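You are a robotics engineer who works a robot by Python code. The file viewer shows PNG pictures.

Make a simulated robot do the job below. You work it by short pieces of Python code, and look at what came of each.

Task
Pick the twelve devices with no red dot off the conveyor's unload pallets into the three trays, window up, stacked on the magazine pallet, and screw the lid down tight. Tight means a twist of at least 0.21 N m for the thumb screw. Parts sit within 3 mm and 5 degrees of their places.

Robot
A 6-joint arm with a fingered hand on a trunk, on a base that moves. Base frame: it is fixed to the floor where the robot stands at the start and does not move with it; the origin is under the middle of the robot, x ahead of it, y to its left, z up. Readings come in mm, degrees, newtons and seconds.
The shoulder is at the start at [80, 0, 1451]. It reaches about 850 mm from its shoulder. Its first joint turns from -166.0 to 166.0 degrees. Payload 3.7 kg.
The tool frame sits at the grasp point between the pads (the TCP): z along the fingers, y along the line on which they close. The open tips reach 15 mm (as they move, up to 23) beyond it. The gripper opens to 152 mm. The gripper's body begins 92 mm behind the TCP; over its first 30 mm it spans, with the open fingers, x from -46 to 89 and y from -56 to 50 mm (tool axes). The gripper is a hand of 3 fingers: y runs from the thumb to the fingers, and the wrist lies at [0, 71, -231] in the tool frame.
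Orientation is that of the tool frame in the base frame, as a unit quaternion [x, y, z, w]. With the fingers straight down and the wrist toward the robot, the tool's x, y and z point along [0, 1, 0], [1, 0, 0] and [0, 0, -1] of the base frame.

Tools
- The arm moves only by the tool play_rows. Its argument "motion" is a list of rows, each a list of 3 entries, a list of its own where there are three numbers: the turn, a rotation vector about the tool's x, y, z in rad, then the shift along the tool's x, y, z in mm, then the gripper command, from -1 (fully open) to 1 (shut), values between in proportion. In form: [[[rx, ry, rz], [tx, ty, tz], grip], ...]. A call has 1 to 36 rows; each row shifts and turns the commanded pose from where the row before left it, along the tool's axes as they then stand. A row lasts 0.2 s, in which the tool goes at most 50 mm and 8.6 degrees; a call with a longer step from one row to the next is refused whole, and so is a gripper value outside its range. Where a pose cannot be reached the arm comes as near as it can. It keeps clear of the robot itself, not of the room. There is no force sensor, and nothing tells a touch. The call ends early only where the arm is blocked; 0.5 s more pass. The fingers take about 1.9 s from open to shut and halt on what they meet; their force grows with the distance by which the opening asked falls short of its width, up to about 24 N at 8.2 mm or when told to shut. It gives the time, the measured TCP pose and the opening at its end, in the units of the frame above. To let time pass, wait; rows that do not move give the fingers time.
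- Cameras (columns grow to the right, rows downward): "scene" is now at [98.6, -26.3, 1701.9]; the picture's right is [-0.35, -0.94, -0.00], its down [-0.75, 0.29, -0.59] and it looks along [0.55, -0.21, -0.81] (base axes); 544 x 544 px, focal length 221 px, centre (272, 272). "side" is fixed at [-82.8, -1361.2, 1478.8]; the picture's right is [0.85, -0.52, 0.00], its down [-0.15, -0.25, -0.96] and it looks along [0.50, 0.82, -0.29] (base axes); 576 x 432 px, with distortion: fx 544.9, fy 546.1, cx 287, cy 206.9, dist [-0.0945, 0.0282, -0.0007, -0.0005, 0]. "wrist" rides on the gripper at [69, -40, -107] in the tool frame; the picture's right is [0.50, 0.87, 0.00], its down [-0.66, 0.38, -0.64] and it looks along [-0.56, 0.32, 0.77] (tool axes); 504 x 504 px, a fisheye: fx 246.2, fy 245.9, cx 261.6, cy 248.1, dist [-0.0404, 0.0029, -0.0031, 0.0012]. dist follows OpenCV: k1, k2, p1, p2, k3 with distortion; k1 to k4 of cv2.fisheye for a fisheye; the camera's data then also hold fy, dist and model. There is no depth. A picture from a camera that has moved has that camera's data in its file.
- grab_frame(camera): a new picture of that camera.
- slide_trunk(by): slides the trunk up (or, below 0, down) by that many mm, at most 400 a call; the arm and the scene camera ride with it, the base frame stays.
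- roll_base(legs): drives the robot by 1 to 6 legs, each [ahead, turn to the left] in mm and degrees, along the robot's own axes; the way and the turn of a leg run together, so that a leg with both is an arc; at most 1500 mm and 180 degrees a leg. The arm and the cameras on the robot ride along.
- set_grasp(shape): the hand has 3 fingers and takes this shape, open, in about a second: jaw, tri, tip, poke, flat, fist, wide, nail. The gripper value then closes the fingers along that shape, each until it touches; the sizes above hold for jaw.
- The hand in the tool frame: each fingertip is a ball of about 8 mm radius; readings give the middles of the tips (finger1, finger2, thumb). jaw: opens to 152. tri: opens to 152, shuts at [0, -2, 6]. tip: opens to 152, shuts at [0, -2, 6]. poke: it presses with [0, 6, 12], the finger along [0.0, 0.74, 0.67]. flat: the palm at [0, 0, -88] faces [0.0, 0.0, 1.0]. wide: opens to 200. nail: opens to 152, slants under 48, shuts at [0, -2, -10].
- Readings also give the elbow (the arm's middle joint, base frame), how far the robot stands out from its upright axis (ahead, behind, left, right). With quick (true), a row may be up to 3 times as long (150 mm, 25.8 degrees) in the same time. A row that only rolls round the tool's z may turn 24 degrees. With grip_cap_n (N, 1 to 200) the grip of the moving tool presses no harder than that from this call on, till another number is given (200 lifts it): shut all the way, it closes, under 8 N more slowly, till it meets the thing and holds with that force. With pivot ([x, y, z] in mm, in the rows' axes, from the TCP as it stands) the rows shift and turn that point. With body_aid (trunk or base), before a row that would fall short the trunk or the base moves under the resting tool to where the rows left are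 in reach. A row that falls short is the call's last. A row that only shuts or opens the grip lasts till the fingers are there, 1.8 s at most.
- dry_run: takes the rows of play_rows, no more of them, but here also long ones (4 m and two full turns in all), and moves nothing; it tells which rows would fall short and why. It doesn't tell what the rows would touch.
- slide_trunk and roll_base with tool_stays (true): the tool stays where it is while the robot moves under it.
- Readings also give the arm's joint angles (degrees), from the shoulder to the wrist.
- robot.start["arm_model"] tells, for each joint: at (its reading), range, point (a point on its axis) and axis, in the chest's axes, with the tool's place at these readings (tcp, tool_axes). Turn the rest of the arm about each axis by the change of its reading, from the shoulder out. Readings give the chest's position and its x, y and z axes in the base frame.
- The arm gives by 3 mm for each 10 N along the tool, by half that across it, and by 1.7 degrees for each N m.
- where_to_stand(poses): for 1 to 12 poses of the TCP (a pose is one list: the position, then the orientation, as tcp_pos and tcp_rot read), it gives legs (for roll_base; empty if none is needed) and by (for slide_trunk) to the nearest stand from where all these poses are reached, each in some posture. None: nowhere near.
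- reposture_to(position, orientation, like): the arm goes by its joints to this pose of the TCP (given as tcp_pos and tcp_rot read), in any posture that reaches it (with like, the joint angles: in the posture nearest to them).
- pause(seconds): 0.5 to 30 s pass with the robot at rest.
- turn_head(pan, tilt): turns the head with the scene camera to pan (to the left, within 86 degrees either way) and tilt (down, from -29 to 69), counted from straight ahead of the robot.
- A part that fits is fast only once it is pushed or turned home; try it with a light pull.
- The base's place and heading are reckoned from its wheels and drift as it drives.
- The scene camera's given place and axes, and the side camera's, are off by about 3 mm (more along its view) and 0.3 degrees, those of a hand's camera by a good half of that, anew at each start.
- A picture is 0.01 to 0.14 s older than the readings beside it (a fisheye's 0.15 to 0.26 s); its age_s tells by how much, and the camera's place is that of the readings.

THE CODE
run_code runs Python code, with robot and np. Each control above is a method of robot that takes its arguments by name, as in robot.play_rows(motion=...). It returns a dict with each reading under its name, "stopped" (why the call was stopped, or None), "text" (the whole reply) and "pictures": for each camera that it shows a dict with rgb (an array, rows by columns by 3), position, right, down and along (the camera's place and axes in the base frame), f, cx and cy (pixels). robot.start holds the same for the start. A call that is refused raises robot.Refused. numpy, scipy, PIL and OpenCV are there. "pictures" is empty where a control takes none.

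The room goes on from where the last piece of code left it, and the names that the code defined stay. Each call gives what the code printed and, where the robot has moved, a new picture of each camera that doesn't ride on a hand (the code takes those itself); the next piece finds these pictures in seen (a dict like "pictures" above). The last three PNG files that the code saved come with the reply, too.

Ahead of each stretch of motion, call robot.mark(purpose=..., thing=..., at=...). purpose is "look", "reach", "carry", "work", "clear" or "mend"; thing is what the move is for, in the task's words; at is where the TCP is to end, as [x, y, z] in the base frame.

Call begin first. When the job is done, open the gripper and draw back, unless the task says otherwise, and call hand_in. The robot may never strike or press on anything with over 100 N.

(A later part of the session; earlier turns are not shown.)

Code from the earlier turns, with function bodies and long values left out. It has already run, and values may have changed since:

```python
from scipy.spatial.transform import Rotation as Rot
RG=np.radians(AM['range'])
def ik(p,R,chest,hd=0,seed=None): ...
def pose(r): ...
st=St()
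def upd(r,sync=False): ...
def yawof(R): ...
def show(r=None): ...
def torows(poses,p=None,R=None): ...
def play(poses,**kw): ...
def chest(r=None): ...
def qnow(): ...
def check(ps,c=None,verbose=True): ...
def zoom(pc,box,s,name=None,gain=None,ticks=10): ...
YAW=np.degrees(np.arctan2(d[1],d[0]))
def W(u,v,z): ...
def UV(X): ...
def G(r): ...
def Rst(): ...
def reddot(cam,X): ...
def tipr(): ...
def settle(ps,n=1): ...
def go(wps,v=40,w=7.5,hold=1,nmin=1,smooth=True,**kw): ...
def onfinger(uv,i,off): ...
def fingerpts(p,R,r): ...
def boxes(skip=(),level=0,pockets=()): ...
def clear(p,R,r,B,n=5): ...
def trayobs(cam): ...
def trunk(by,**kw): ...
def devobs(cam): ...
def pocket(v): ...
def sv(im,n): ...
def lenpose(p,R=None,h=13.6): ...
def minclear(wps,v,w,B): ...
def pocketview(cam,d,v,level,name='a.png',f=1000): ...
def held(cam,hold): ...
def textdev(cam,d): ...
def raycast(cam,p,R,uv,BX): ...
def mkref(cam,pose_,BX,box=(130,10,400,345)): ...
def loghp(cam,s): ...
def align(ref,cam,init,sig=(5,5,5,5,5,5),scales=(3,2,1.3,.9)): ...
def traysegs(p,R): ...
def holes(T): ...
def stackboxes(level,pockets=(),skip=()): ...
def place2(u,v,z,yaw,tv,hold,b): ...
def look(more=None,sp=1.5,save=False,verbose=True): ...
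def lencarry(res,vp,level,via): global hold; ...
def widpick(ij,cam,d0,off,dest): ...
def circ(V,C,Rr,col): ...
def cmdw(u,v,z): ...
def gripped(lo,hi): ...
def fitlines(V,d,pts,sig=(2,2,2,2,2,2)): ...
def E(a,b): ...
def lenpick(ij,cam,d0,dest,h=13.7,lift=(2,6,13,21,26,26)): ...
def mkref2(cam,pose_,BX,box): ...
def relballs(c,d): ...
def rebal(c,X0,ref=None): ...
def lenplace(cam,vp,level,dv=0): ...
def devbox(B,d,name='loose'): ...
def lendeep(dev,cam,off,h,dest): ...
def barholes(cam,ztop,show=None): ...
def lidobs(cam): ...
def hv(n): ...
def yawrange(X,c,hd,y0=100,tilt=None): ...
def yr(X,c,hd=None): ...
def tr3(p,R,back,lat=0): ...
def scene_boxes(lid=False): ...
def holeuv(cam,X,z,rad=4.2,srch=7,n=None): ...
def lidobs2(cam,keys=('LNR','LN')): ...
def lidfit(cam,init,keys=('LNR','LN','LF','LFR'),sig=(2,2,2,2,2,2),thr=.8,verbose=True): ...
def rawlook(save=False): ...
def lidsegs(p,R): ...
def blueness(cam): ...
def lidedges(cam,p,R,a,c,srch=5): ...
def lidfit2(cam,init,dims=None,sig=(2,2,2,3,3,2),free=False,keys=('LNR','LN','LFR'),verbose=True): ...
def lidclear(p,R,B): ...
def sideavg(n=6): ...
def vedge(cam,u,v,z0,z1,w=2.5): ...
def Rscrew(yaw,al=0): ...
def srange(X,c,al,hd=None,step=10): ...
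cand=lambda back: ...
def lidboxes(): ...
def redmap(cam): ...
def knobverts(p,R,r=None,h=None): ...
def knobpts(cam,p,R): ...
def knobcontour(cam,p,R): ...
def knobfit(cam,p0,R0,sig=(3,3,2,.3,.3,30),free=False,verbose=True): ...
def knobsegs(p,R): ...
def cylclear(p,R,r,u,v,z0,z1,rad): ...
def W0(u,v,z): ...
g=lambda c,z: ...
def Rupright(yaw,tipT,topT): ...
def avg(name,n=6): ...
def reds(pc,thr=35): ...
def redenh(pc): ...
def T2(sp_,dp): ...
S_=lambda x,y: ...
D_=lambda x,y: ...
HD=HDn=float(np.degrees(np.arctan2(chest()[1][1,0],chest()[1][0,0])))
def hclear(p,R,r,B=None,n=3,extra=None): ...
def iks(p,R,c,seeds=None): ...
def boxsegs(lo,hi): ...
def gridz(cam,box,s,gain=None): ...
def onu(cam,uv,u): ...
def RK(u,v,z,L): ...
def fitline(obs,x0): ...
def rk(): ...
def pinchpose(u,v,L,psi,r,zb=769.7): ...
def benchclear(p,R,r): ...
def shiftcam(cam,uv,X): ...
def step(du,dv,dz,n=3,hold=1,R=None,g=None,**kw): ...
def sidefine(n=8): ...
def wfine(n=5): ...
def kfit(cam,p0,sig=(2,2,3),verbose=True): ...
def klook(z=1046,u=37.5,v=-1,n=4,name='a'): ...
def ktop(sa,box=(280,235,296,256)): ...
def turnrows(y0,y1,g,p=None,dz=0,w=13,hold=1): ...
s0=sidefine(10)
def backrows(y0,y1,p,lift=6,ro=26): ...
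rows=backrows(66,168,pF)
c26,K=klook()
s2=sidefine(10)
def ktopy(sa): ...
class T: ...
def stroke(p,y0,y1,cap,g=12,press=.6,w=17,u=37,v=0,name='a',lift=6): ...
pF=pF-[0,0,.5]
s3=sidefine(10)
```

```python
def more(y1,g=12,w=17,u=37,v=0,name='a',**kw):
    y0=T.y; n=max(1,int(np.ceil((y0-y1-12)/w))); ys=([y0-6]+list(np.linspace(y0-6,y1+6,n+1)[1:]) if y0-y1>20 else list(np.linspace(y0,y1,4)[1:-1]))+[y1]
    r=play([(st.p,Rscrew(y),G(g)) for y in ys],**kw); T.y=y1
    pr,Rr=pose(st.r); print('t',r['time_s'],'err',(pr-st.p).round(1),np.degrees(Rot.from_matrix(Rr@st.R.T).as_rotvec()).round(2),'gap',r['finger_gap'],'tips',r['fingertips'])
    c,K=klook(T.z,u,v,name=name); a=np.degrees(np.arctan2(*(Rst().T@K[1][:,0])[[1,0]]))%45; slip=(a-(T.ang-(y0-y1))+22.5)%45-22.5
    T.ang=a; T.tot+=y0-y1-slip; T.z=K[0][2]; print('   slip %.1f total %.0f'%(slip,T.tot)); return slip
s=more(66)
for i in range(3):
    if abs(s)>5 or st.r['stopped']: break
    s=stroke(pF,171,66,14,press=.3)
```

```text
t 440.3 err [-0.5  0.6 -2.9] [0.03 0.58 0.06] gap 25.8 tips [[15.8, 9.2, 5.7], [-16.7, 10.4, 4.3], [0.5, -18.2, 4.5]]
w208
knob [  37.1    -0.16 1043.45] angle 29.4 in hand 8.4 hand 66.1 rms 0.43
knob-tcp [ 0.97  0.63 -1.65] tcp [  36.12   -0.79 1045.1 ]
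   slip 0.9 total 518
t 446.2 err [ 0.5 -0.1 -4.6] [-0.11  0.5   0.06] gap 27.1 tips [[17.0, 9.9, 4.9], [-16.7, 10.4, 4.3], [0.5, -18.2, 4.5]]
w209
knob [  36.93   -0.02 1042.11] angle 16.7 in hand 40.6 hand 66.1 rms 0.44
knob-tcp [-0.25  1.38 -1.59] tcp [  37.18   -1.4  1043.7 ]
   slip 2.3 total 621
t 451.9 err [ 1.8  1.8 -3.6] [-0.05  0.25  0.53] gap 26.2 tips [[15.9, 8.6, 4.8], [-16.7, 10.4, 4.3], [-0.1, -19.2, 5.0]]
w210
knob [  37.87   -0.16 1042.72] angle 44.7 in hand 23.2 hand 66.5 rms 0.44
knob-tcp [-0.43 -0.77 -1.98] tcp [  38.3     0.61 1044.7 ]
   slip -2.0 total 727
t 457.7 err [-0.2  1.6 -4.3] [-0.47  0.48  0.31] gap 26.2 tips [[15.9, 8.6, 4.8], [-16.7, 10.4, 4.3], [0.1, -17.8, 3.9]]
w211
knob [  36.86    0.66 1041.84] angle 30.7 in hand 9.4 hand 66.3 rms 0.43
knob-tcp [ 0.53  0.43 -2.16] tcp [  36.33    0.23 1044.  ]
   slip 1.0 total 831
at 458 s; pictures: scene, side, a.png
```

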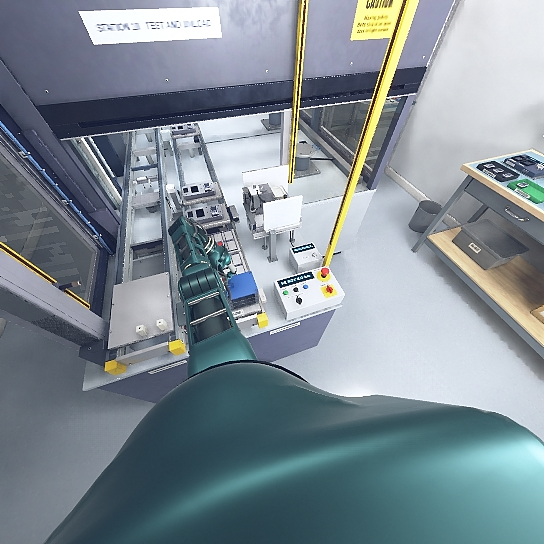

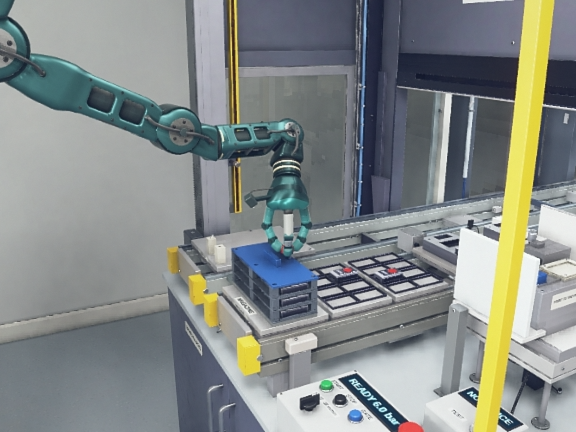

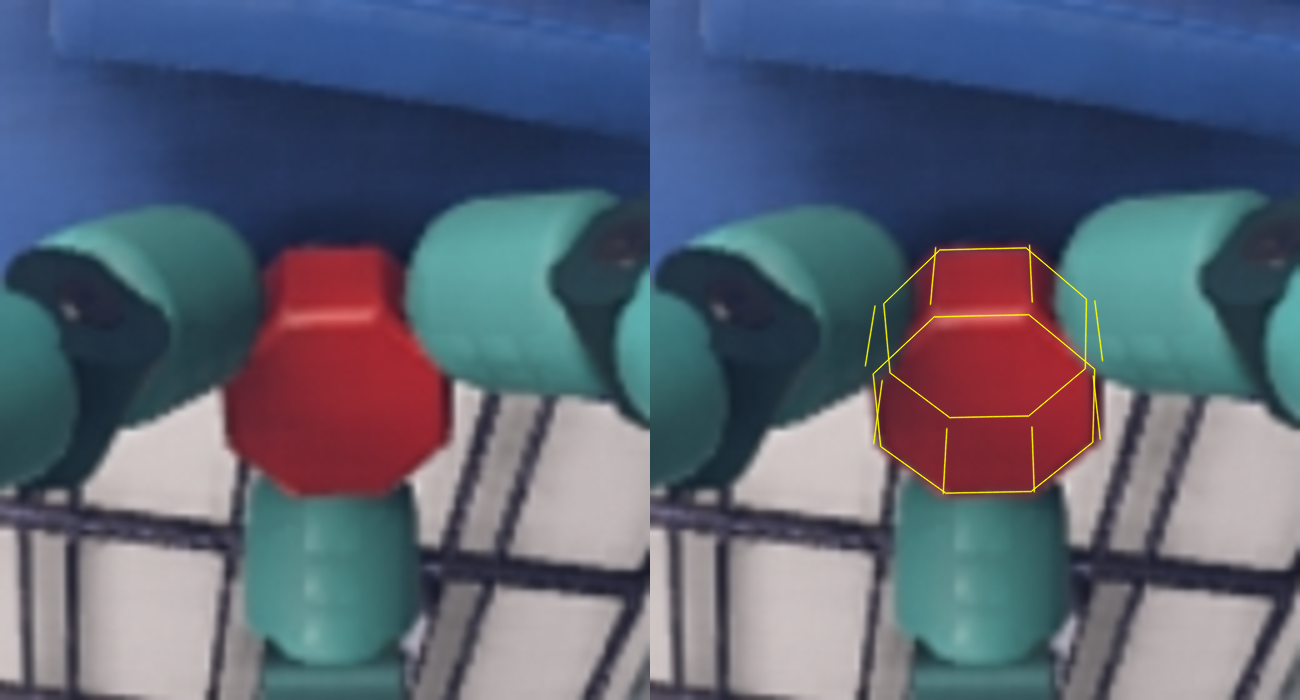

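```python
for i in range(5):
    s=stroke(pF,171,66,14,press=.3)
    if abs(s)>4 or st.r['stopped']: break
```

```text
t 463.5 err [ 0.1 -0.7 -3.9] [-0.44  0.59  0.31] gap 27.3 tips [[15.9, 8.6, 4.8], [-16.7, 10.4, 4.3], [0.0, -18.4, 4.6]]
w212
knob [  36.84   -1.14 1041.38] angle 19.1 in hand 42.7 hand 66.3 rms 0.44
knob-tcp [ 0.01  0.89 -3.02] tcp [  36.84   -2.03 1044.4 ]
   slip 3.3 total 933
t 469.1 err [ 0.1  1.  -2.4] [-0.22  0.53  0.06] gap 20.3 tips [[16.3, 9.4, 6.0], [-17.0, 10.0, 6.7], [0.3, -18.3, 5.8]]
w213
knob [  36.55   -0.44 1042.46] angle 3.3 in hand 27.3 hand 66.1 rms 0.45
knob-tcp [-0.13 -0.1  -3.44] tcp [  36.68   -0.34 1045.9 ]
   slip -0.7 total 1039
t 474.8 err [ 0.2  0.1 -3.2] [-0.28  0.31 -0.05] gap 25.4 tips [[16.2, 9.7, 5.6], [-16.4, 9.8, 5.5], [-0.2, -17.7, 5.1]]
w214
knob [  37.56   -0.68 1041.51] angle 32.8 in hand 11.9 hand 66.0 rms 0.44
knob-tcp [ 0.7   0.55 -3.59] tcp [  36.86   -1.23 1045.1 ]
   slip -0.5 total 1144
t 480.6 err [-0.5 -0.4 -3.9] [-0.27  0.78  0.06] gap 26.8 tips [[16.2, 9.7, 5.6], [-16.2, 9.6, 4.1], [-0.2, -17.7, 5.1]]
w215
knob [  36.17   -0.91 1040.77] angle 18.3 in hand 42.2 hand 66.1 rms 0.45
knob-tcp [-0.04  0.88 -3.63] tcp [  36.21   -1.79 1044.4 ]
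   slip 0.5 total 1249
t 486.0 err [ 0.1  0.9 -3.9] [-0.08  0.14  0.53] gap 26.8 tips [[16.2, 9.7, 5.6], [-16.2, 9.6, 4.1], [0.3, -19.4, 5.2]]
w216
knob [  36.34   -0.8  1040.84] angle 4.5 in hand 28.0 hand 66.5 rms 0.45
knob-tcp [-0.36 -0.37 -3.56] tcp [  36.69   -0.44 1044.4 ]
   slip 1.2 total 1353
at 486 s; pictures: scene, side, a.png
```

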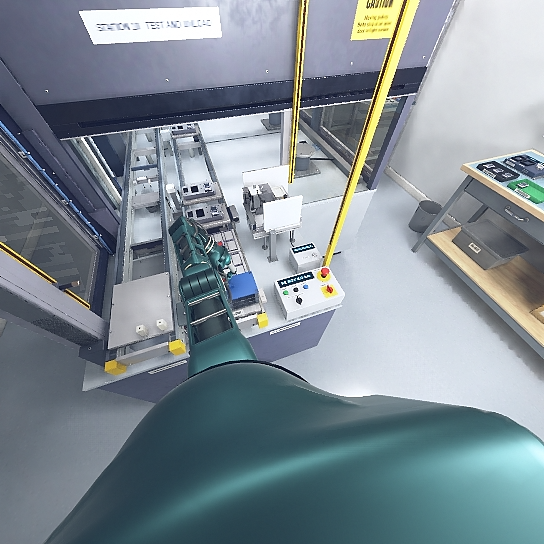

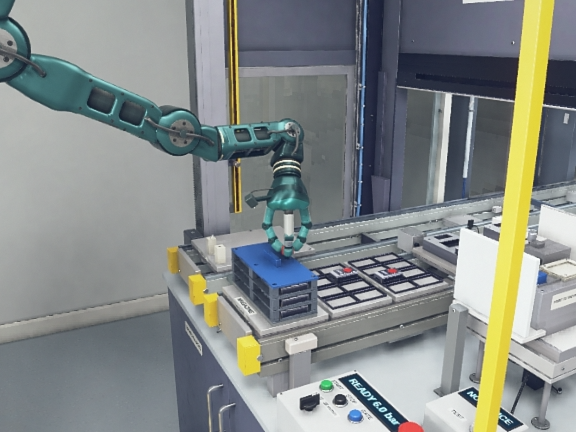

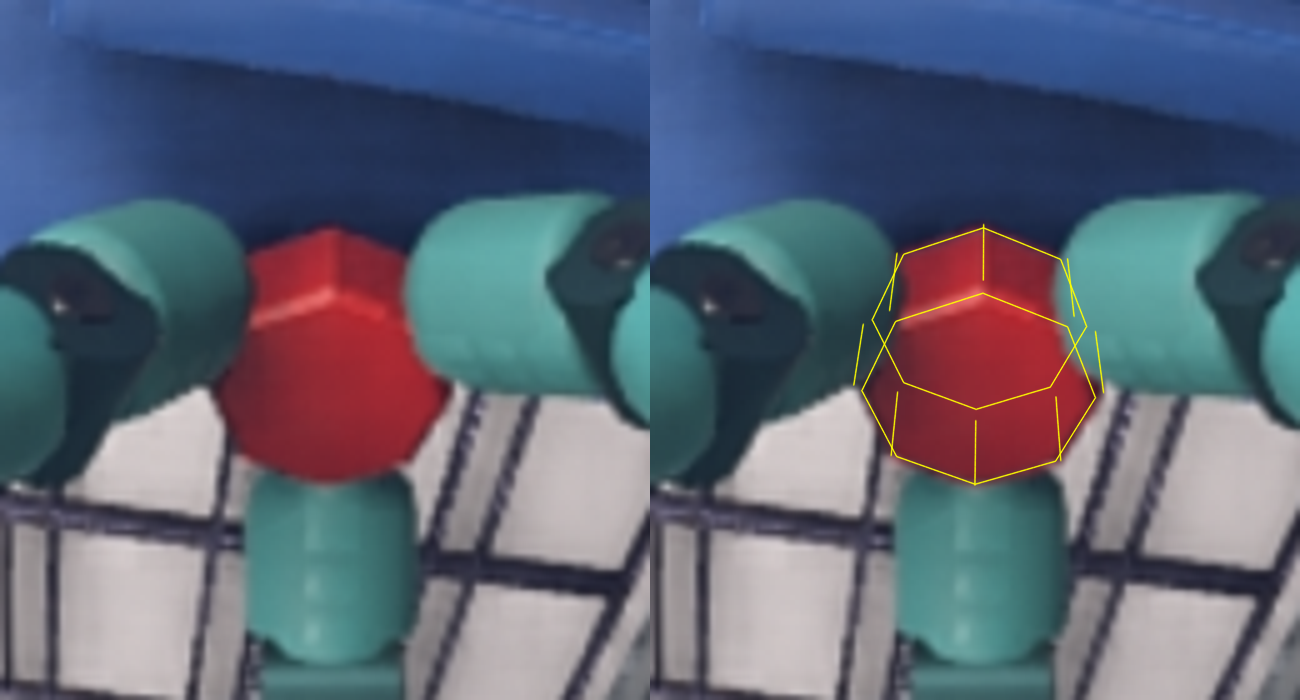

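```python
pF=pF-[0,0,.7]
for i in range(4):
    s=stroke(pF,171,66,14,press=.3,lift=6.5)
    if abs(s)>4 or st.r['stopped']: break
```

```text
t 491.5 err [-1.2  0.5 -4.3] [-0.41  0.23  0.42] gap 25.3 tips [[16.9, 10.0, 5.2], [-16.1, 9.9, 5.8], [-0.2, -18.0, 4.9]]
w217
knob [  35.52   -0.6  1040.2 ] angle 35.7 in hand 14.3 hand 66.4 rms 0.45
knob-tcp [ 0.09  0.35 -3.1 ] tcp [  35.43   -0.95 1043.3 ]
   slip 1.2 total 1456
t 497.4 err [-1.9  0.5 -2.7] [-0.25  0.42  0.65] gap 20.4 tips [[15.1, 8.7, 6.8], [-17.7, 9.8, 5.9], [-0.1, -17.6, 6.6]]
w218
knob [  36.37   -0.68 1040.58] angle 28.1 in hand 6.4 hand 66.6 rms 0.46
knob-tcp [ 1.63  0.34 -4.32] tcp [  34.74   -1.02 1044.9 ]
   slip 7.3 total 1554
at 497 s; pictures: scene, side, a.png
```

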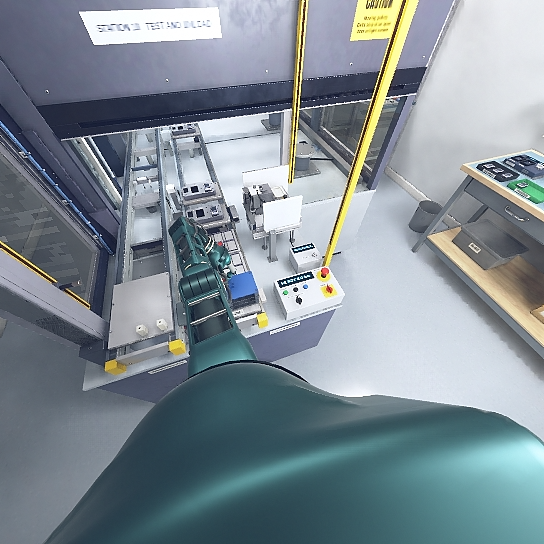

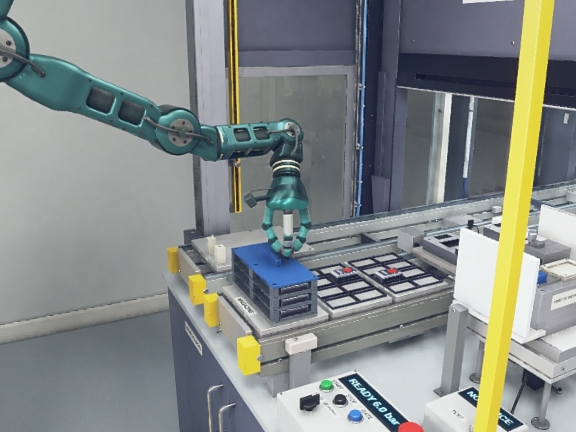

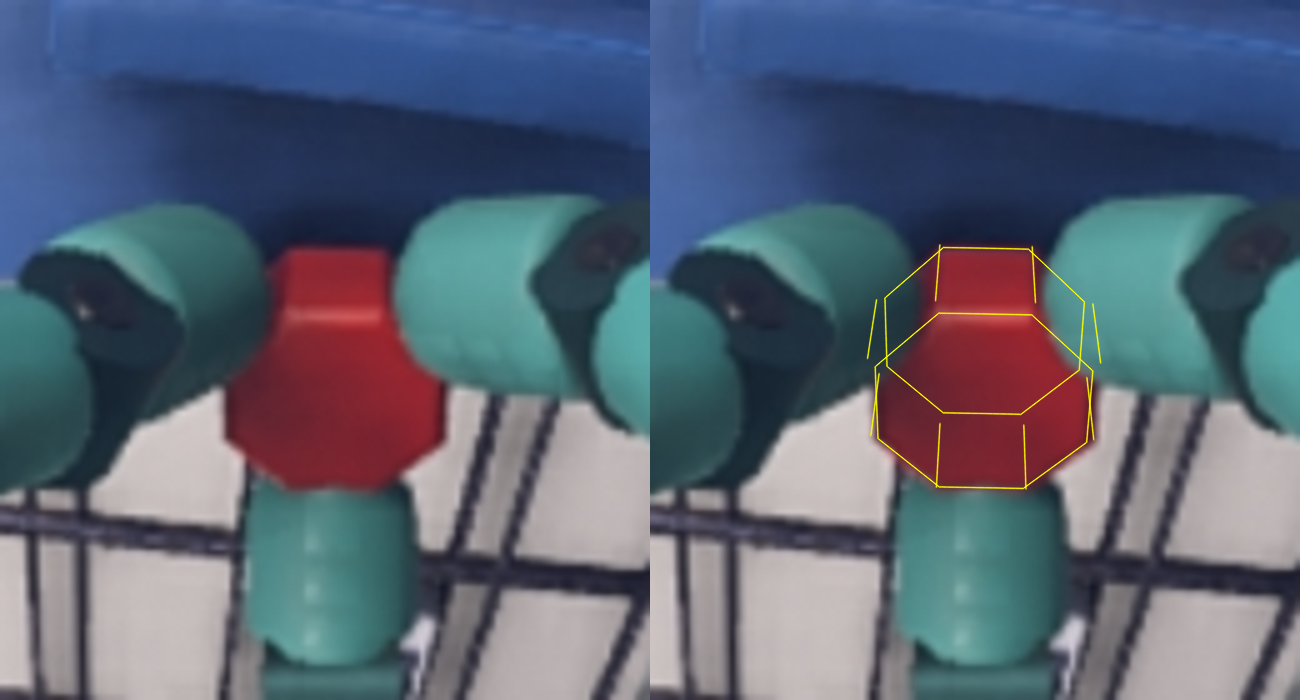

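```python
pL=pF+Rst()@[.8,0,-3.6]
for y in(95,90,85,66): print(y,hclear(pL+[0,0,-3.5-2],Rscrew(y),19,n=2),hclear(pL+[0,0,-3.5-2],Rscrew(y),25,n=1))
rows=[(st.p,Rscrew(66),G(25))]+[(pF+(pL-pF)*s,Rscrew(y),G(25)) for s,y in((.3,73),(.7,81),(1,88))]+[(pL,Rscrew(88),G(12))]*2
play(rows,grip_cap_n=16); show(); T.y=88; T.open=False
c,K=klook(T.z,37,0,name='b'); T.ang=np.degrees(np.arctan2(*(Rst().T@K[1][:,0])[[1,0]]))%45
s=more(66,w=6)
```

```text
Traceback (most recent call last):
  File "code298", line 2, in <module>
    for y in(95,90,85,66): print(y,hclear(pL+[0,0,-3.5-2],Rscrew(y),19,n=2),hclear(pL+[0,0,-3.5-2],Rscrew(y),25,n=1))
                                   ~~~~~~^^^^^^^^^^^^^^^^^^^^^^^^^^^^^^^^^^
  File "code250", line 11, in hclear
    B=ENV if B is None else B; F=fingerpts(p,R,np.broadcast_to(r,3))[:-2]; F=np.vstack([F,np.c_[BODY@R.T+p,np.zeros(len(BODY)),np.r_[np.full(120,4),np.full(27,3)],np.zeros(len(BODY))],np.r_[p+R@[0,71,-231],55,5,0]])
                                 ~~~~~~~~~^^^^^^^^^^^^^^^^^^^^^^^^^^
  File "code65", line 11, in fingerpts
    J=[onfinger(s2(688,378),0,10.5)*(1-a)+a*onfinger(s2(742,358),0,10.5),onfinger(s2(787,440),0,12)*(1-a)+a*onfinger(s2(829,436),0,12)] if i<2 else [onfinger(s2(375,398),2,10.5)*(1-a)+a*onfinger(s2(328,377),2,10.5),onfinger(s2(247,437),2,12)*(1-a)+a*onfinger(s2(203,434),2,12)]
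                ~~^^^^^^^^^
TypeError: 'dict' object is not callable
at 497 s; pictures: none, as the robot has not moved
```

```python
s3=lambda x,y:(130+x/3-.5,y/3-.5); s2=lambda x,y:(x/2-.5,y/2-.5)
pL=pF+Rst()@[.8,0,-3.6]
cl=[]
for y in(88,80,66): cl.append(hclear(pL+[0,0,-3.5-2],Rscrew(y),19,n=1)[0][0]); print(y,hclear(pL+[0,0,-3.5-2],Rscrew(y),19,n=2),hclear(pL+[0,0,-3.5-2],Rscrew(y),25,n=1))
```

```text
88 [(0.9, 'handle', 0, 0.4), (8.4, 'stack', 0, 0.0)] [(-2.9, 'handle', 0, 0.2)]
80 [(2.7, 'handle', 0, 0.4), (8.4, 'stack', 0, 0.0)] [(-0.7, 'handle', 0, 0.2)]
66 [(7.1, 'handle', 0, 0.5), (8.4, 'stack', 0, 0.0)] [(4.3, 'handle', 0, 0.4)]
at 497 s; pictures: none, as the robot has not moved
```

```python
rows=[(st.p,Rscrew(66),G(25))]+[(pF+(pL-pF)*s_,Rscrew(y),G(25)) for s_,y in((.5,72),(1,78))]+[(pL,Rscrew(78),G(12))]*2
e,Q,EL=check(rows+[(pL,Rscrew(y),G(12)) for y in(70,64,58)]); dr=robot.dry_run(motion=torows(rows+[(pL,Rscrew(y),G(12)) for y in(70,64,58)]))['text']; print(dr[:200])
play(rows,grip_cap_n=16); show(); T.y=78; T.open=False
c,K=klook(T.z,37,0,name='b'); T.ang=np.degrees(np.arctan2(*(Rst().T@K[1][:,0])[[1,0]]))%45
s=more(59 if dr.startswith('every') else 64,w=6)
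```

```text
rows 8 maxerr 0.3 qmin [  -5.   51.    0.   13.  -39. -109.  -78.] qmax [  -4.   65.    0.   43.  -32. -103.  -53.] lowest elbow [ 248. -350. 1289.]
every row is in reach
fingertips at the last pose, as now bent (base frame): [[485.0, -394.0, 1035.0], [512.0, -413.0, 1035.0], [482.0, -424.0, 1035.0]]
t 500.2 tcp [ 491.2 -409.8 1040.8] yaw 73.0 z [-0.01  0.   -1.  ] err [ 0.38 -0.   -3.52] [0.05 0.34 0.11] gap 26.4 stop None
  q [-5.3, 51.7, 0.0, 41.6, -39.0, -104.8, -77.7] chest [-117.9, -354.3, 1475.1] tips [[16.9, 9.5, 5.6], [-15.5, 9.2, 4.9], [-0.2, -18.3, 5.1]]
w219
knob [  35.44    0.01 1041.92] angle 31.4 in hand 43.2 hand 78.1 rms 0.45
knob-tcp [-2.44  1.35  1.12] tcp [  37.88   -1.34 1040.8 ]
t 501.4 err [-1.1  0.1 -4.1] [0.25 0.4  0.5 ] gap 26.8 tips [[16.1, 9.0, 4.9], [-16.5, 9.9, 5.2], [-0.3, -17.2, 3.5]]
w220
knob [  37.22   -0.36 1039.44] angle 23.3 in hand 8.8 hand 59.5 rms 0.45
knob-tcp [ 0.85  1.01 -0.76] tcp [  36.37   -1.37 1040.2 ]
   slip 10.9 total 1562
at 501 s; pictures: scene, side, b.png, a.png
```

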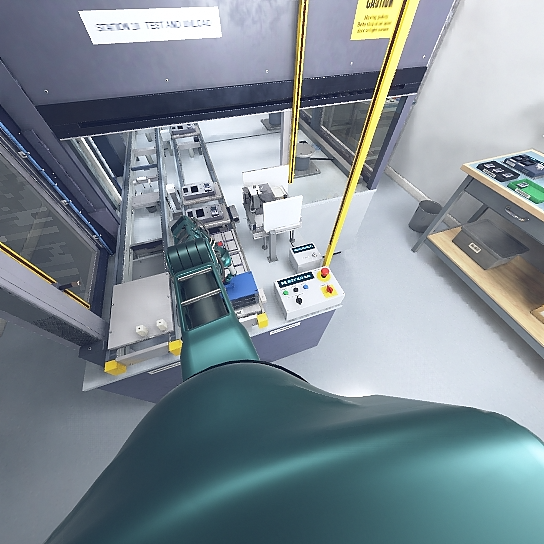

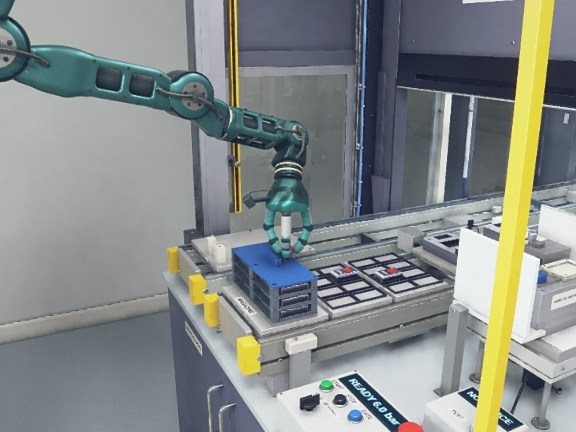

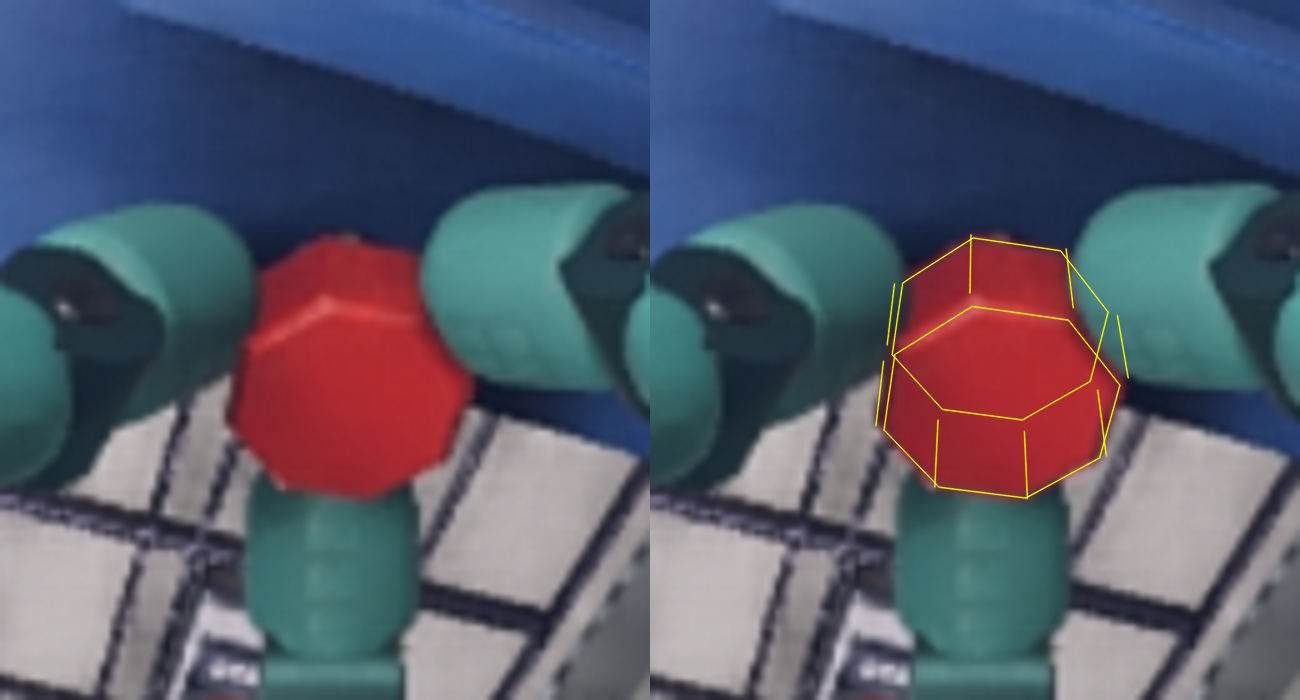

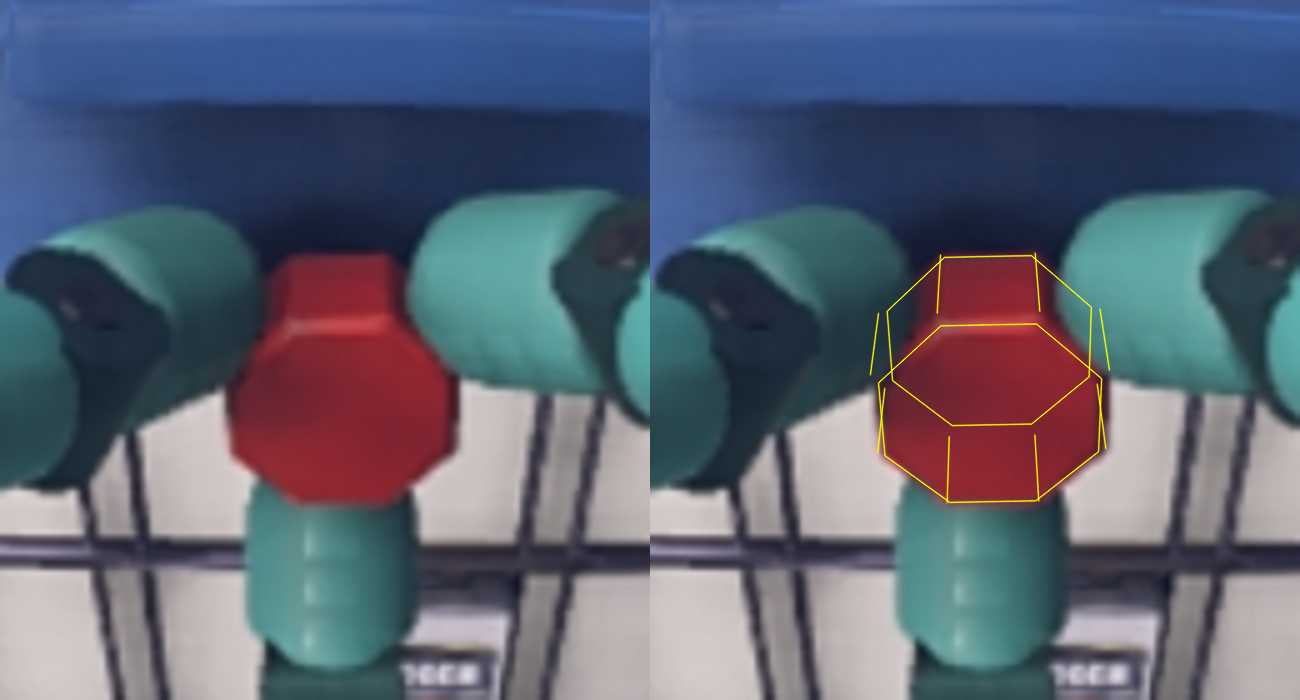

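```python
pL=pF+Rst()@[0,0,-3.0]
for y in(173,160,146): print(y,hclear(pL+[1,0,-3-2],Rscrew(y),19,n=1),hclear(pL+[1,0,-3-2],Rscrew(y),25,n=1))
up=pL+[0,0,9.5]
rows=[(st.p,Rscrew(59),G(26)),(up,Rscrew(65),G(26))]+[(up,Rscrew(y),G(26)) for y in np.linspace(65,160,6)[1:]]+[(pL+[0,0,5],Rscrew(167),G(26)),(pL,Rscrew(173),G(26))]
print(check(rows)[0]); play(rows); show(); c,K=klook(1040.5,37,0,name='b'); T.ang=np.degrees(np.arctan2(*(Rst().T@K[1][:,0])[[1,0]]))%45; T.y=173; T.open=True; s4=sidefine(10); print(ktopy(s4)); sv(np.hstack([zoom(s_,(268,228,312,272),14) for s_ in(s0,s4)]),'c')
```

```text
173 [(7.4, 'handle', 0, 0.4)] [(4.6, 'handle', 0, 0.2)]
160 [(3.5, 'handle', 0, 0.4)] [(0.0, 'handle', 0, 0.2)]
146 [(0.7, 'handle', 0, 0.4)] [(-3.2, 'handle', 0, 0.1)]
rows 9 maxerr 71.4 qmin [  -6.   69.    0.    2.  -41.  -98. -168.] qmax [  1.  71.   0.   3.  -8. -47. -50.] lowest elbow [ 293. -384. 1387.]
71.42749598448988
t 502.7 tcp [ 491.9 -410.3 1048.1] yaw 57.8 z [-0.01 -0.   -1.  ] err [ 1.88 -0.58  3.18] [  -0.82    0.37 -110.02] gap 34.8 stop None
  q [-4.4, 69.0, 0.0, 4.3, -32.9, -97.3, -54.3] chest [-118.9, -354.9, 1476.2] tips [[20.8, 11.7, 5.2], [-19.2, 11.6, 5.0], [0.0, -22.0, 4.2]]
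w221
knob [  37.18    0.33 1042.86] angle 27.7 in hand 9.7 hand 63.0 rms 0.46
knob-tcp [-1.44  2.1  -5.24] tcp [  38.62   -1.77 1048.1 ]
240.0
at 503 s; pictures: scene, side, b.png, c.png
```

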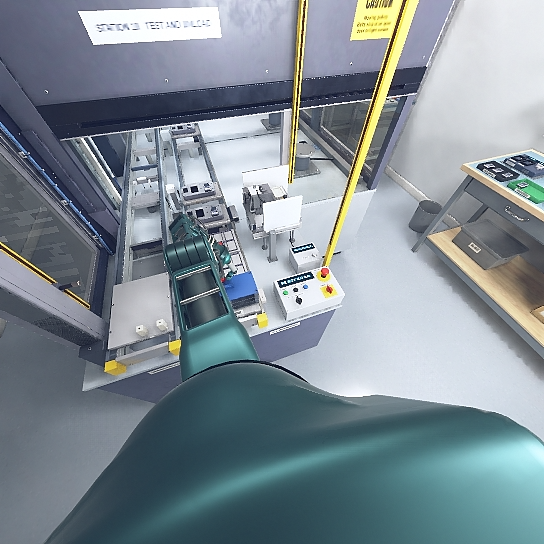

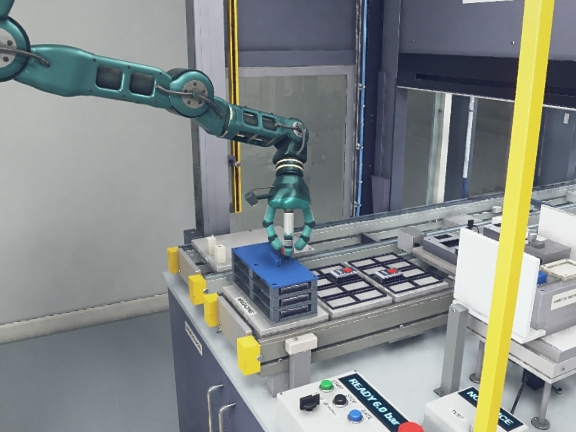

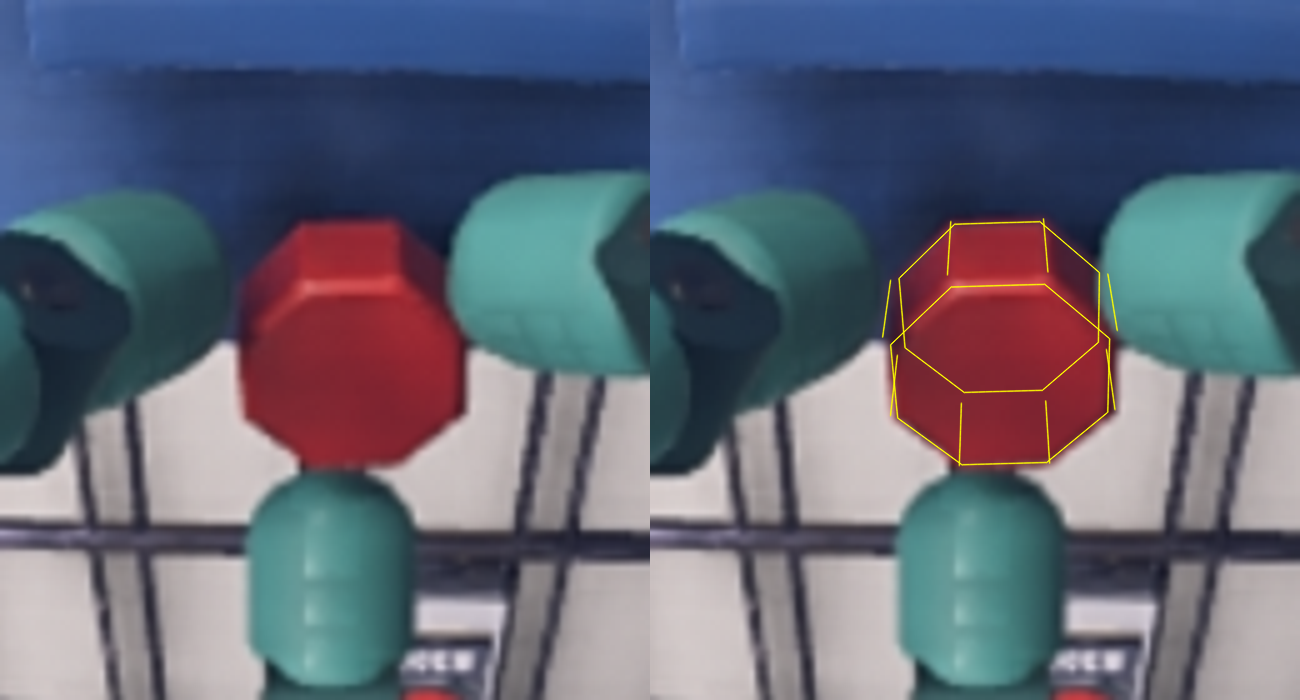

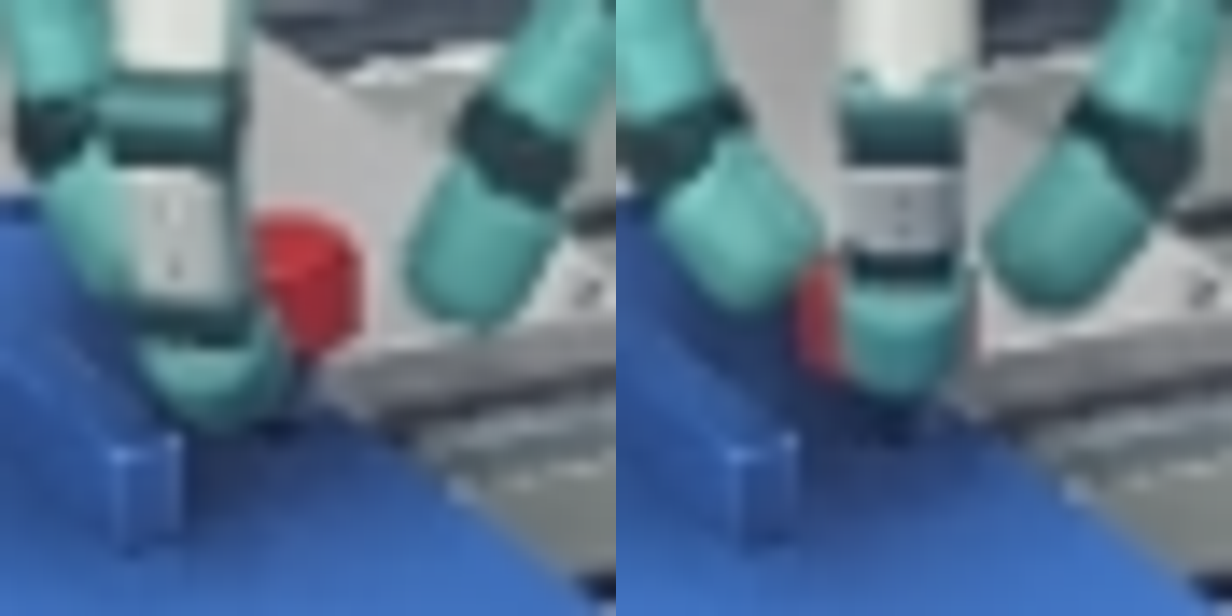

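```python
print(st.r['text']); print(RG[3]*57.3)
r=robot.dry_run(motion=[[[0,0,0],[0,0,0],G(26)]]); print(r['text'])
```

```text
time_s: 502.7
tcp_pos: [491.9, -410.3, 1048.1]
tcp_rot: [0.277, 0.961, -0.003, -0.006]
finger_gap: 34.8
shape: jaw
fingertips: [[20.8, 11.7, 5.2], [-19.2, 11.6, 5.0], [0.0, -22.0, 4.2]]
joint angles: [-4.4, 69.0, 0.0, 4.3, -32.9, -97.3, -54.3]
elbow: [292.1, -354.0, 1384.9]
out of reach, approached as far as the arm can: row 2 (row 2: joint 3 at its end (1 is at the shoulder); short by 5.0 mm and 2.0 degrees)
joints allow a turn about the tool's z of: [0.0, 0.0]
trunk travel left (down, up): [-836.0, 4.0]
robot x, y, heading: [-119.1, -353.7, -3.3]
stands out: [703.0, 268.0, 304.0, 304.0]
chest position: [-118.9, -354.9, 1476.2]
chest axes: [[0.9981, -0.0609, 0.0], [0.0609, 0.9981, -0.0001], [0.0, 0.0001, 1.0]]
head pan, tilt: [-20.7, 53.8]
[  2.   147.01]
every row is in reach
fingertips at the last pose, as now bent (base frame): [[481.0, -389.0, 1042.0], [516.0, -411.0, 1042.0], [481.0, -429.0, 1043.0]]
at 503 s; pictures: scene, side
```

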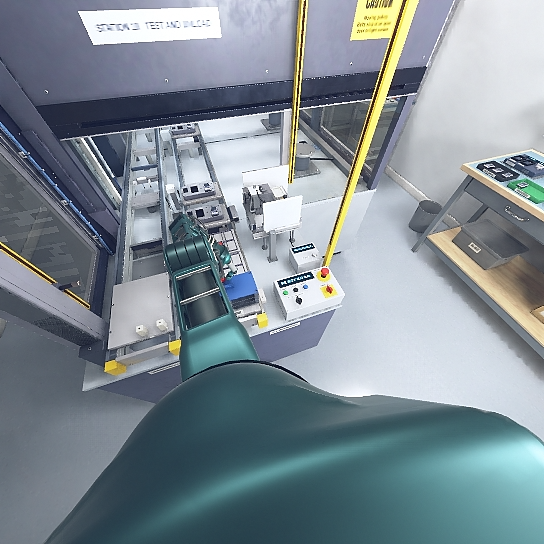

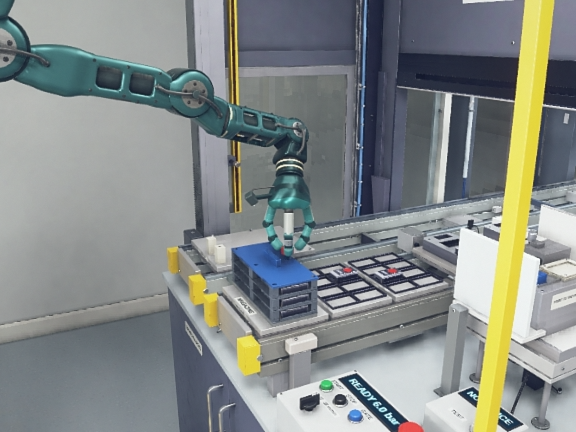

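```python
pr,Rr=pose(st.r); st.p=pr-np.array([.5,0,-3.2]); st.R=Rot.from_rotvec(np.radians([.3,-.4,-.1])).as_matrix()@Rr; st.g=G(26); print(UV(st.p),yawof(st.R)-YAW)
up=pL+[0,0,9.5]; print(UV(up))
for nm,rows in dict(a=[(st.p,st.R@Rot.from_euler('z',-8,degrees=True).as_matrix(),G(28))],b=[(st.p+Rst()@[-1,0,0],Rscrew(66),G(28)),(st.p+Rst()@[-1,0,1],Rscrew(72),G(28)),(up,Rscrew(79),G(28))]+[(up,Rscrew(y),G(28)) for y in np.linspace(79,160,5)[1:]]).items():
    print(nm,robot.dry_run(motion=torows(rows))['text'][:420])
```

```text
[  38.12   -1.82 1051.3 ] 62.87880025491327
[  36.7    -1.37 1054.42]
a would fall short: row 1 (row 1: joint 3 at its end (1 is at the shoulder); short by 2.0 mm and 4.0 degrees; another posture of the arm reaches the last pose; with body_aid the robot looks for a place from which the rows are in reach)
fingertips at the last pose, as now bent (base frame): [[478.0, -391.0, 1042.0], [516.0, -408.0, 1042.0], [484.0, -431.0, 1043.0]]
b would fall short: row 2, 3, 4, 5, 6, 7 (row 2: joint 3 at its end (1 is at the shoulder); short by 3.0 mm and 7.0 degrees; another posture of the arm reaches the last pose; with body_aid the robot looks for a place from which the rows are in reach)
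fingertips at the last pose, as now bent (base frame): [[472.0, -424.0, 1045.0], [489.0, -387.0, 1045.0], [511.0, -419.0, 1046.0]]
at 503 s; pictures: scene, side
```

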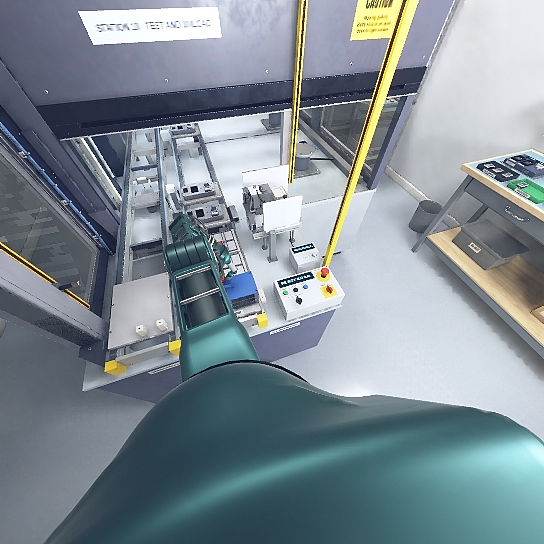

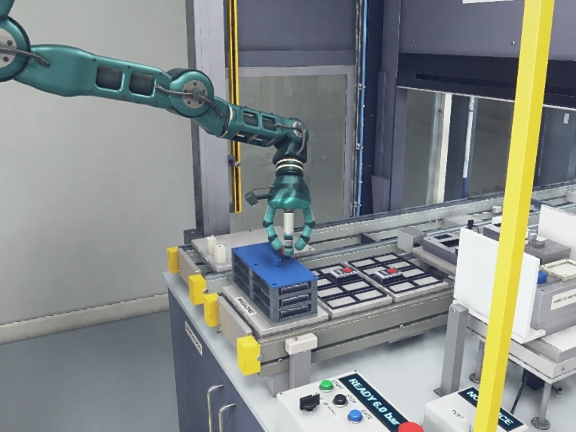

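```python
c_=chest()[0]; qs=qnow(); R63=Rscrew(63); rows=[]
for dz in(4,11,22,38,54,62):
    best=None
    for du in np.arange(-3,25,.5):
        p_=st.p+Rst()@[du,0,dz]; q,e=ik(p_-[0,0,3.2],R63,c_,HDn,qs); d_=np.degrees(q)
        if e<.05 and (best is None or abs(d_[3]-6)<best[0]): best=(abs(d_[3]-6),p_,d_,du)
    print(dz,best[3],best[2].round(1)); rows.append((best[1],R63,G(30)))
print(robot.dry_run(motion=torows(rows))['text'][:400])
print([cylclear(p_-[0,0,3],R_,[28]*3,36.5,0,1025,1041,14)[0] for p_,R_,g_ in rows])
ph=W(37,-1,1105); print(iks(ph,Rscrew(173),c_,seeds=[[0,35,0,90,-9,-85,-168]]))
```

```text
4 6.0 [ -4.3  68.8   0.    5.9 -33.  -97.8 -54.7]
11 8.5 [ -4.3  69.3   0.    6.4 -33.  -98.6 -55.3]
22 12.0 [ -4.3  70.4   0.    6.5 -33.2 -99.5 -56. ]
38 16.5 [  -4.2   72.1    0.     6.1  -33.3 -100.6  -56.8]
54 20.5 [  -4.2   73.8    0.     5.7  -33.5 -101.7  -57.5]
62 22.5 [  -4.2   74.5    0.     5.9  -33.6 -102.5  -58.1]
every row is in reach
fingertips at the last pose, as now bent (base frame): [[504.0, -391.0, 1104.0], [539.0, -413.0, 1104.0], [504.0, -431.0, 1105.0]]
[1.6, 4.2, 12.7, 27.7, 43.4, 51.4]
[]
at 503 s; pictures: scene, side
```

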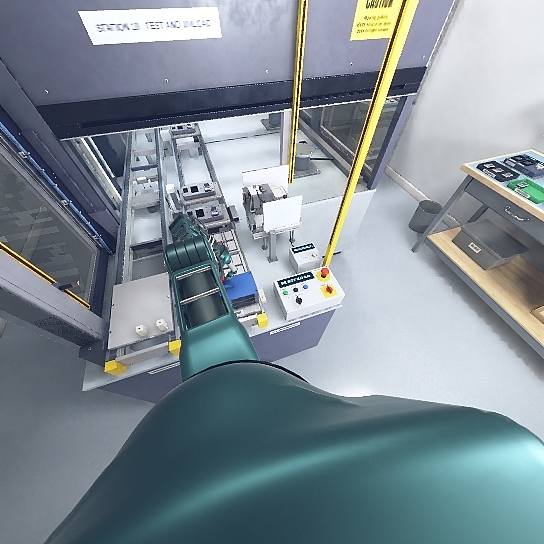

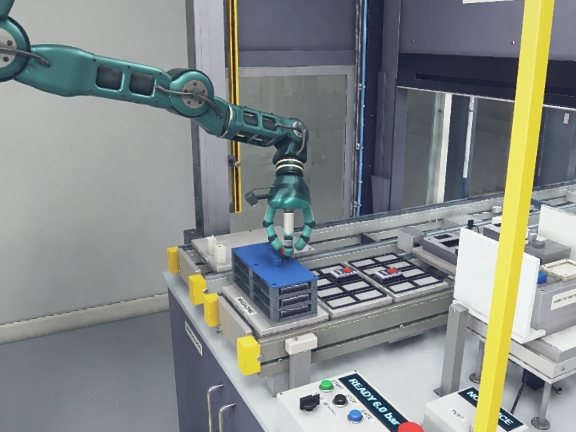

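```python
print(np.degrees(RG[6]))
for ex in(0,2,3,4,5,6,7,8):
    rows=[(st.p+Rst()@[du,0,dz],R63,G(30)) for du,dz in((1.5,5),(4+ex*.3,13),(7+ex*.7,20),(8+ex,22))]
    rows+=[(st.p+Rst()@[5,0,22],Rscrew(69),G(30)),(st.p+Rst()@[0,0,20],Rscrew(76),G(30)),(st.p+Rst()@[0,0,20],Rscrew(96),G(30))]
    print(ex,robot.dry_run(motion=torows(rows))['text'].split('\n')[0][:140])
```

```text
[-172.  172.]
0 would fall short: row 5, 6, 7 (row 5: joint 3 at its end (1 is at the shoulder); short by 4.0 mm and 5.0 degrees; another posture of the arm
2 would fall short: row 5, 6, 7 (row 5: joint 3 at its end (1 is at the shoulder); short by 5.0 mm and 3.0 degrees; another posture of the arm
3 would fall short: row 5, 6, 7 (row 5: joint 3 at its end (1 is at the shoulder); short by 5.0 mm and 3.0 degrees; another posture of the arm
4 every row is in reach
5 every row is in reach
6 would fall short: row 4 (row 4: the arm is stretched; short by 3.0 mm and 0.0 degrees; another posture of the arm reaches the last pose; wit
7 would fall short: row 4 (row 4: the arm is stretched; short by 4.0 mm and 0.0 degrees; another posture of the arm reaches the last pose; wit
8 would fall short: row 4 (row 4: the arm is stretched; short by 5.0 mm and 0.0 degrees; another posture of the arm reaches the last pose; wit
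at 503 s; pictures: scene, side
```

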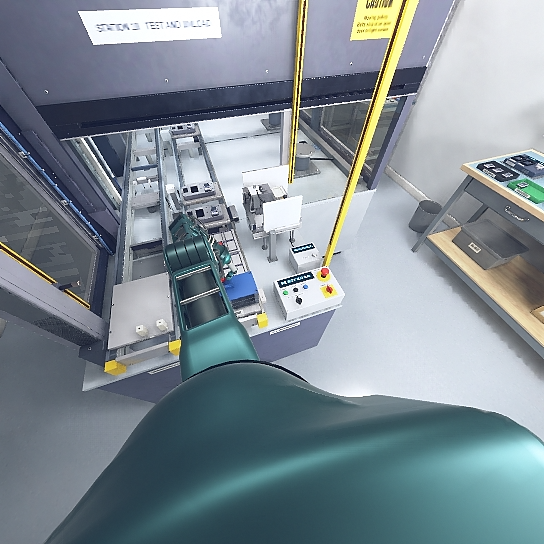

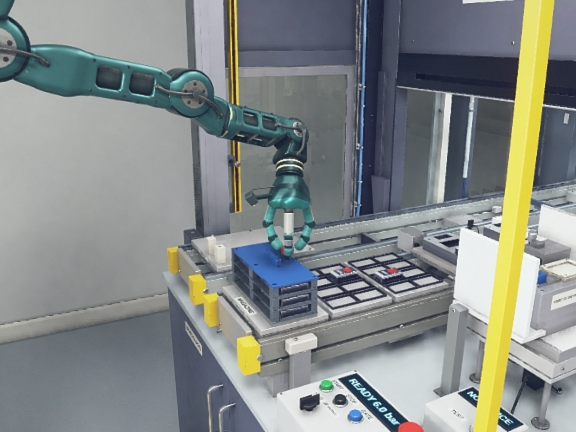

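```python
def play(poses,**kw):
    for i in range(0,len(poses),36):
        ch=poses[i:i+36]; r=robot.play_rows(motion=torows(ch),**kw)
        st.p,st.R,st.g=np.array(ch[-1][0],float),ch[-1][1],ch[-1][2]; upd(r)
        if r['stopped']: print('STOPPED',r['text']); raise Exception('stopped')
        if 'out of reach' in r['text']:
            pr,Rr=pose(r); st.p=pr-np.array([.5,0,-3.2]); st.R=Rr; print('SHORT',[l for l in r['text'].split('\n') if 'out of reach' in l]); raise Exception('short')
    return r
ex=4.5; p_=st.p.copy()
rows=[(p_+Rst()@[du,0,dz],R63,G(29)) for du,dz in((1.5,5),(4+ex*.3,13),(7+ex*.7,20),(8+ex,22))]
rows+=[(p_+Rst()@[5,0,22],Rscrew(69),G(29)),(pL+[0,0,24],Rscrew(76),G(29))]+[(pL+[0,0,24],Rscrew(y),G(28)) for y in(94,112,130,148)]+[(pL+[0,0,dz],Rscrew(y),G(26)) for dz,y in((17,156),(9,163),(3,168),(0,170),(0,170))]
d_=robot.dry_run(motion=torows(rows))['text']; print(d_[:150])
if d_.startswith('every'):
    robot.mark(purpose='work',thing='thumb screw',at=pL.tolist())
    play(rows); show(); c,K=klook(1040.5,37,0,name='b'); T.ang=np.degrees(np.arctan2(*(Rst().T@K[1][:,0])[[1,0]]))%45; T.y=170; T.open=True; s4=sidefine(10); print(ktopy(s4)); sv(np.hstack([zoom(s_,(268,228,312,272),14) for s_ in(s0,s4)]),'c')
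```

```text
every row is in reach
fingertips at the last pose, as now bent (base frame): [[474.0, -427.0, 1035.0], [485.0, -388.0, 1035.0], [513.0, -416.0, 1036.0
t 506.1 tcp [ 493.2 -410.3 1042.1] yaw 164.9 z [-0.   -0.01 -1.  ] err [ 3.18 -0.58 -2.82] [-0.39  0.13  0.02] gap 36.5 stop None
  q [0.2, 31.7, 0.0, 80.9, -8.0, -73.4, -169.1] chest [-118.8, -355.0, 1475.7] tips [[22.5, 12.2, 6.2], [-23.4, 13.0, 6.9], [0.4, -25.7, 6.5]]
w222
knob [  38.3    -1.68 1042.9 ] angle 26.5 in hand 36.5 hand 170.0 rms 0.39
knob-tcp [-1.61 -0.03  0.8 ] tcp [  39.91   -1.66 1042.1 ]
245.1872399445215
at 506 s; pictures: scene, side, b.png, c.png
```

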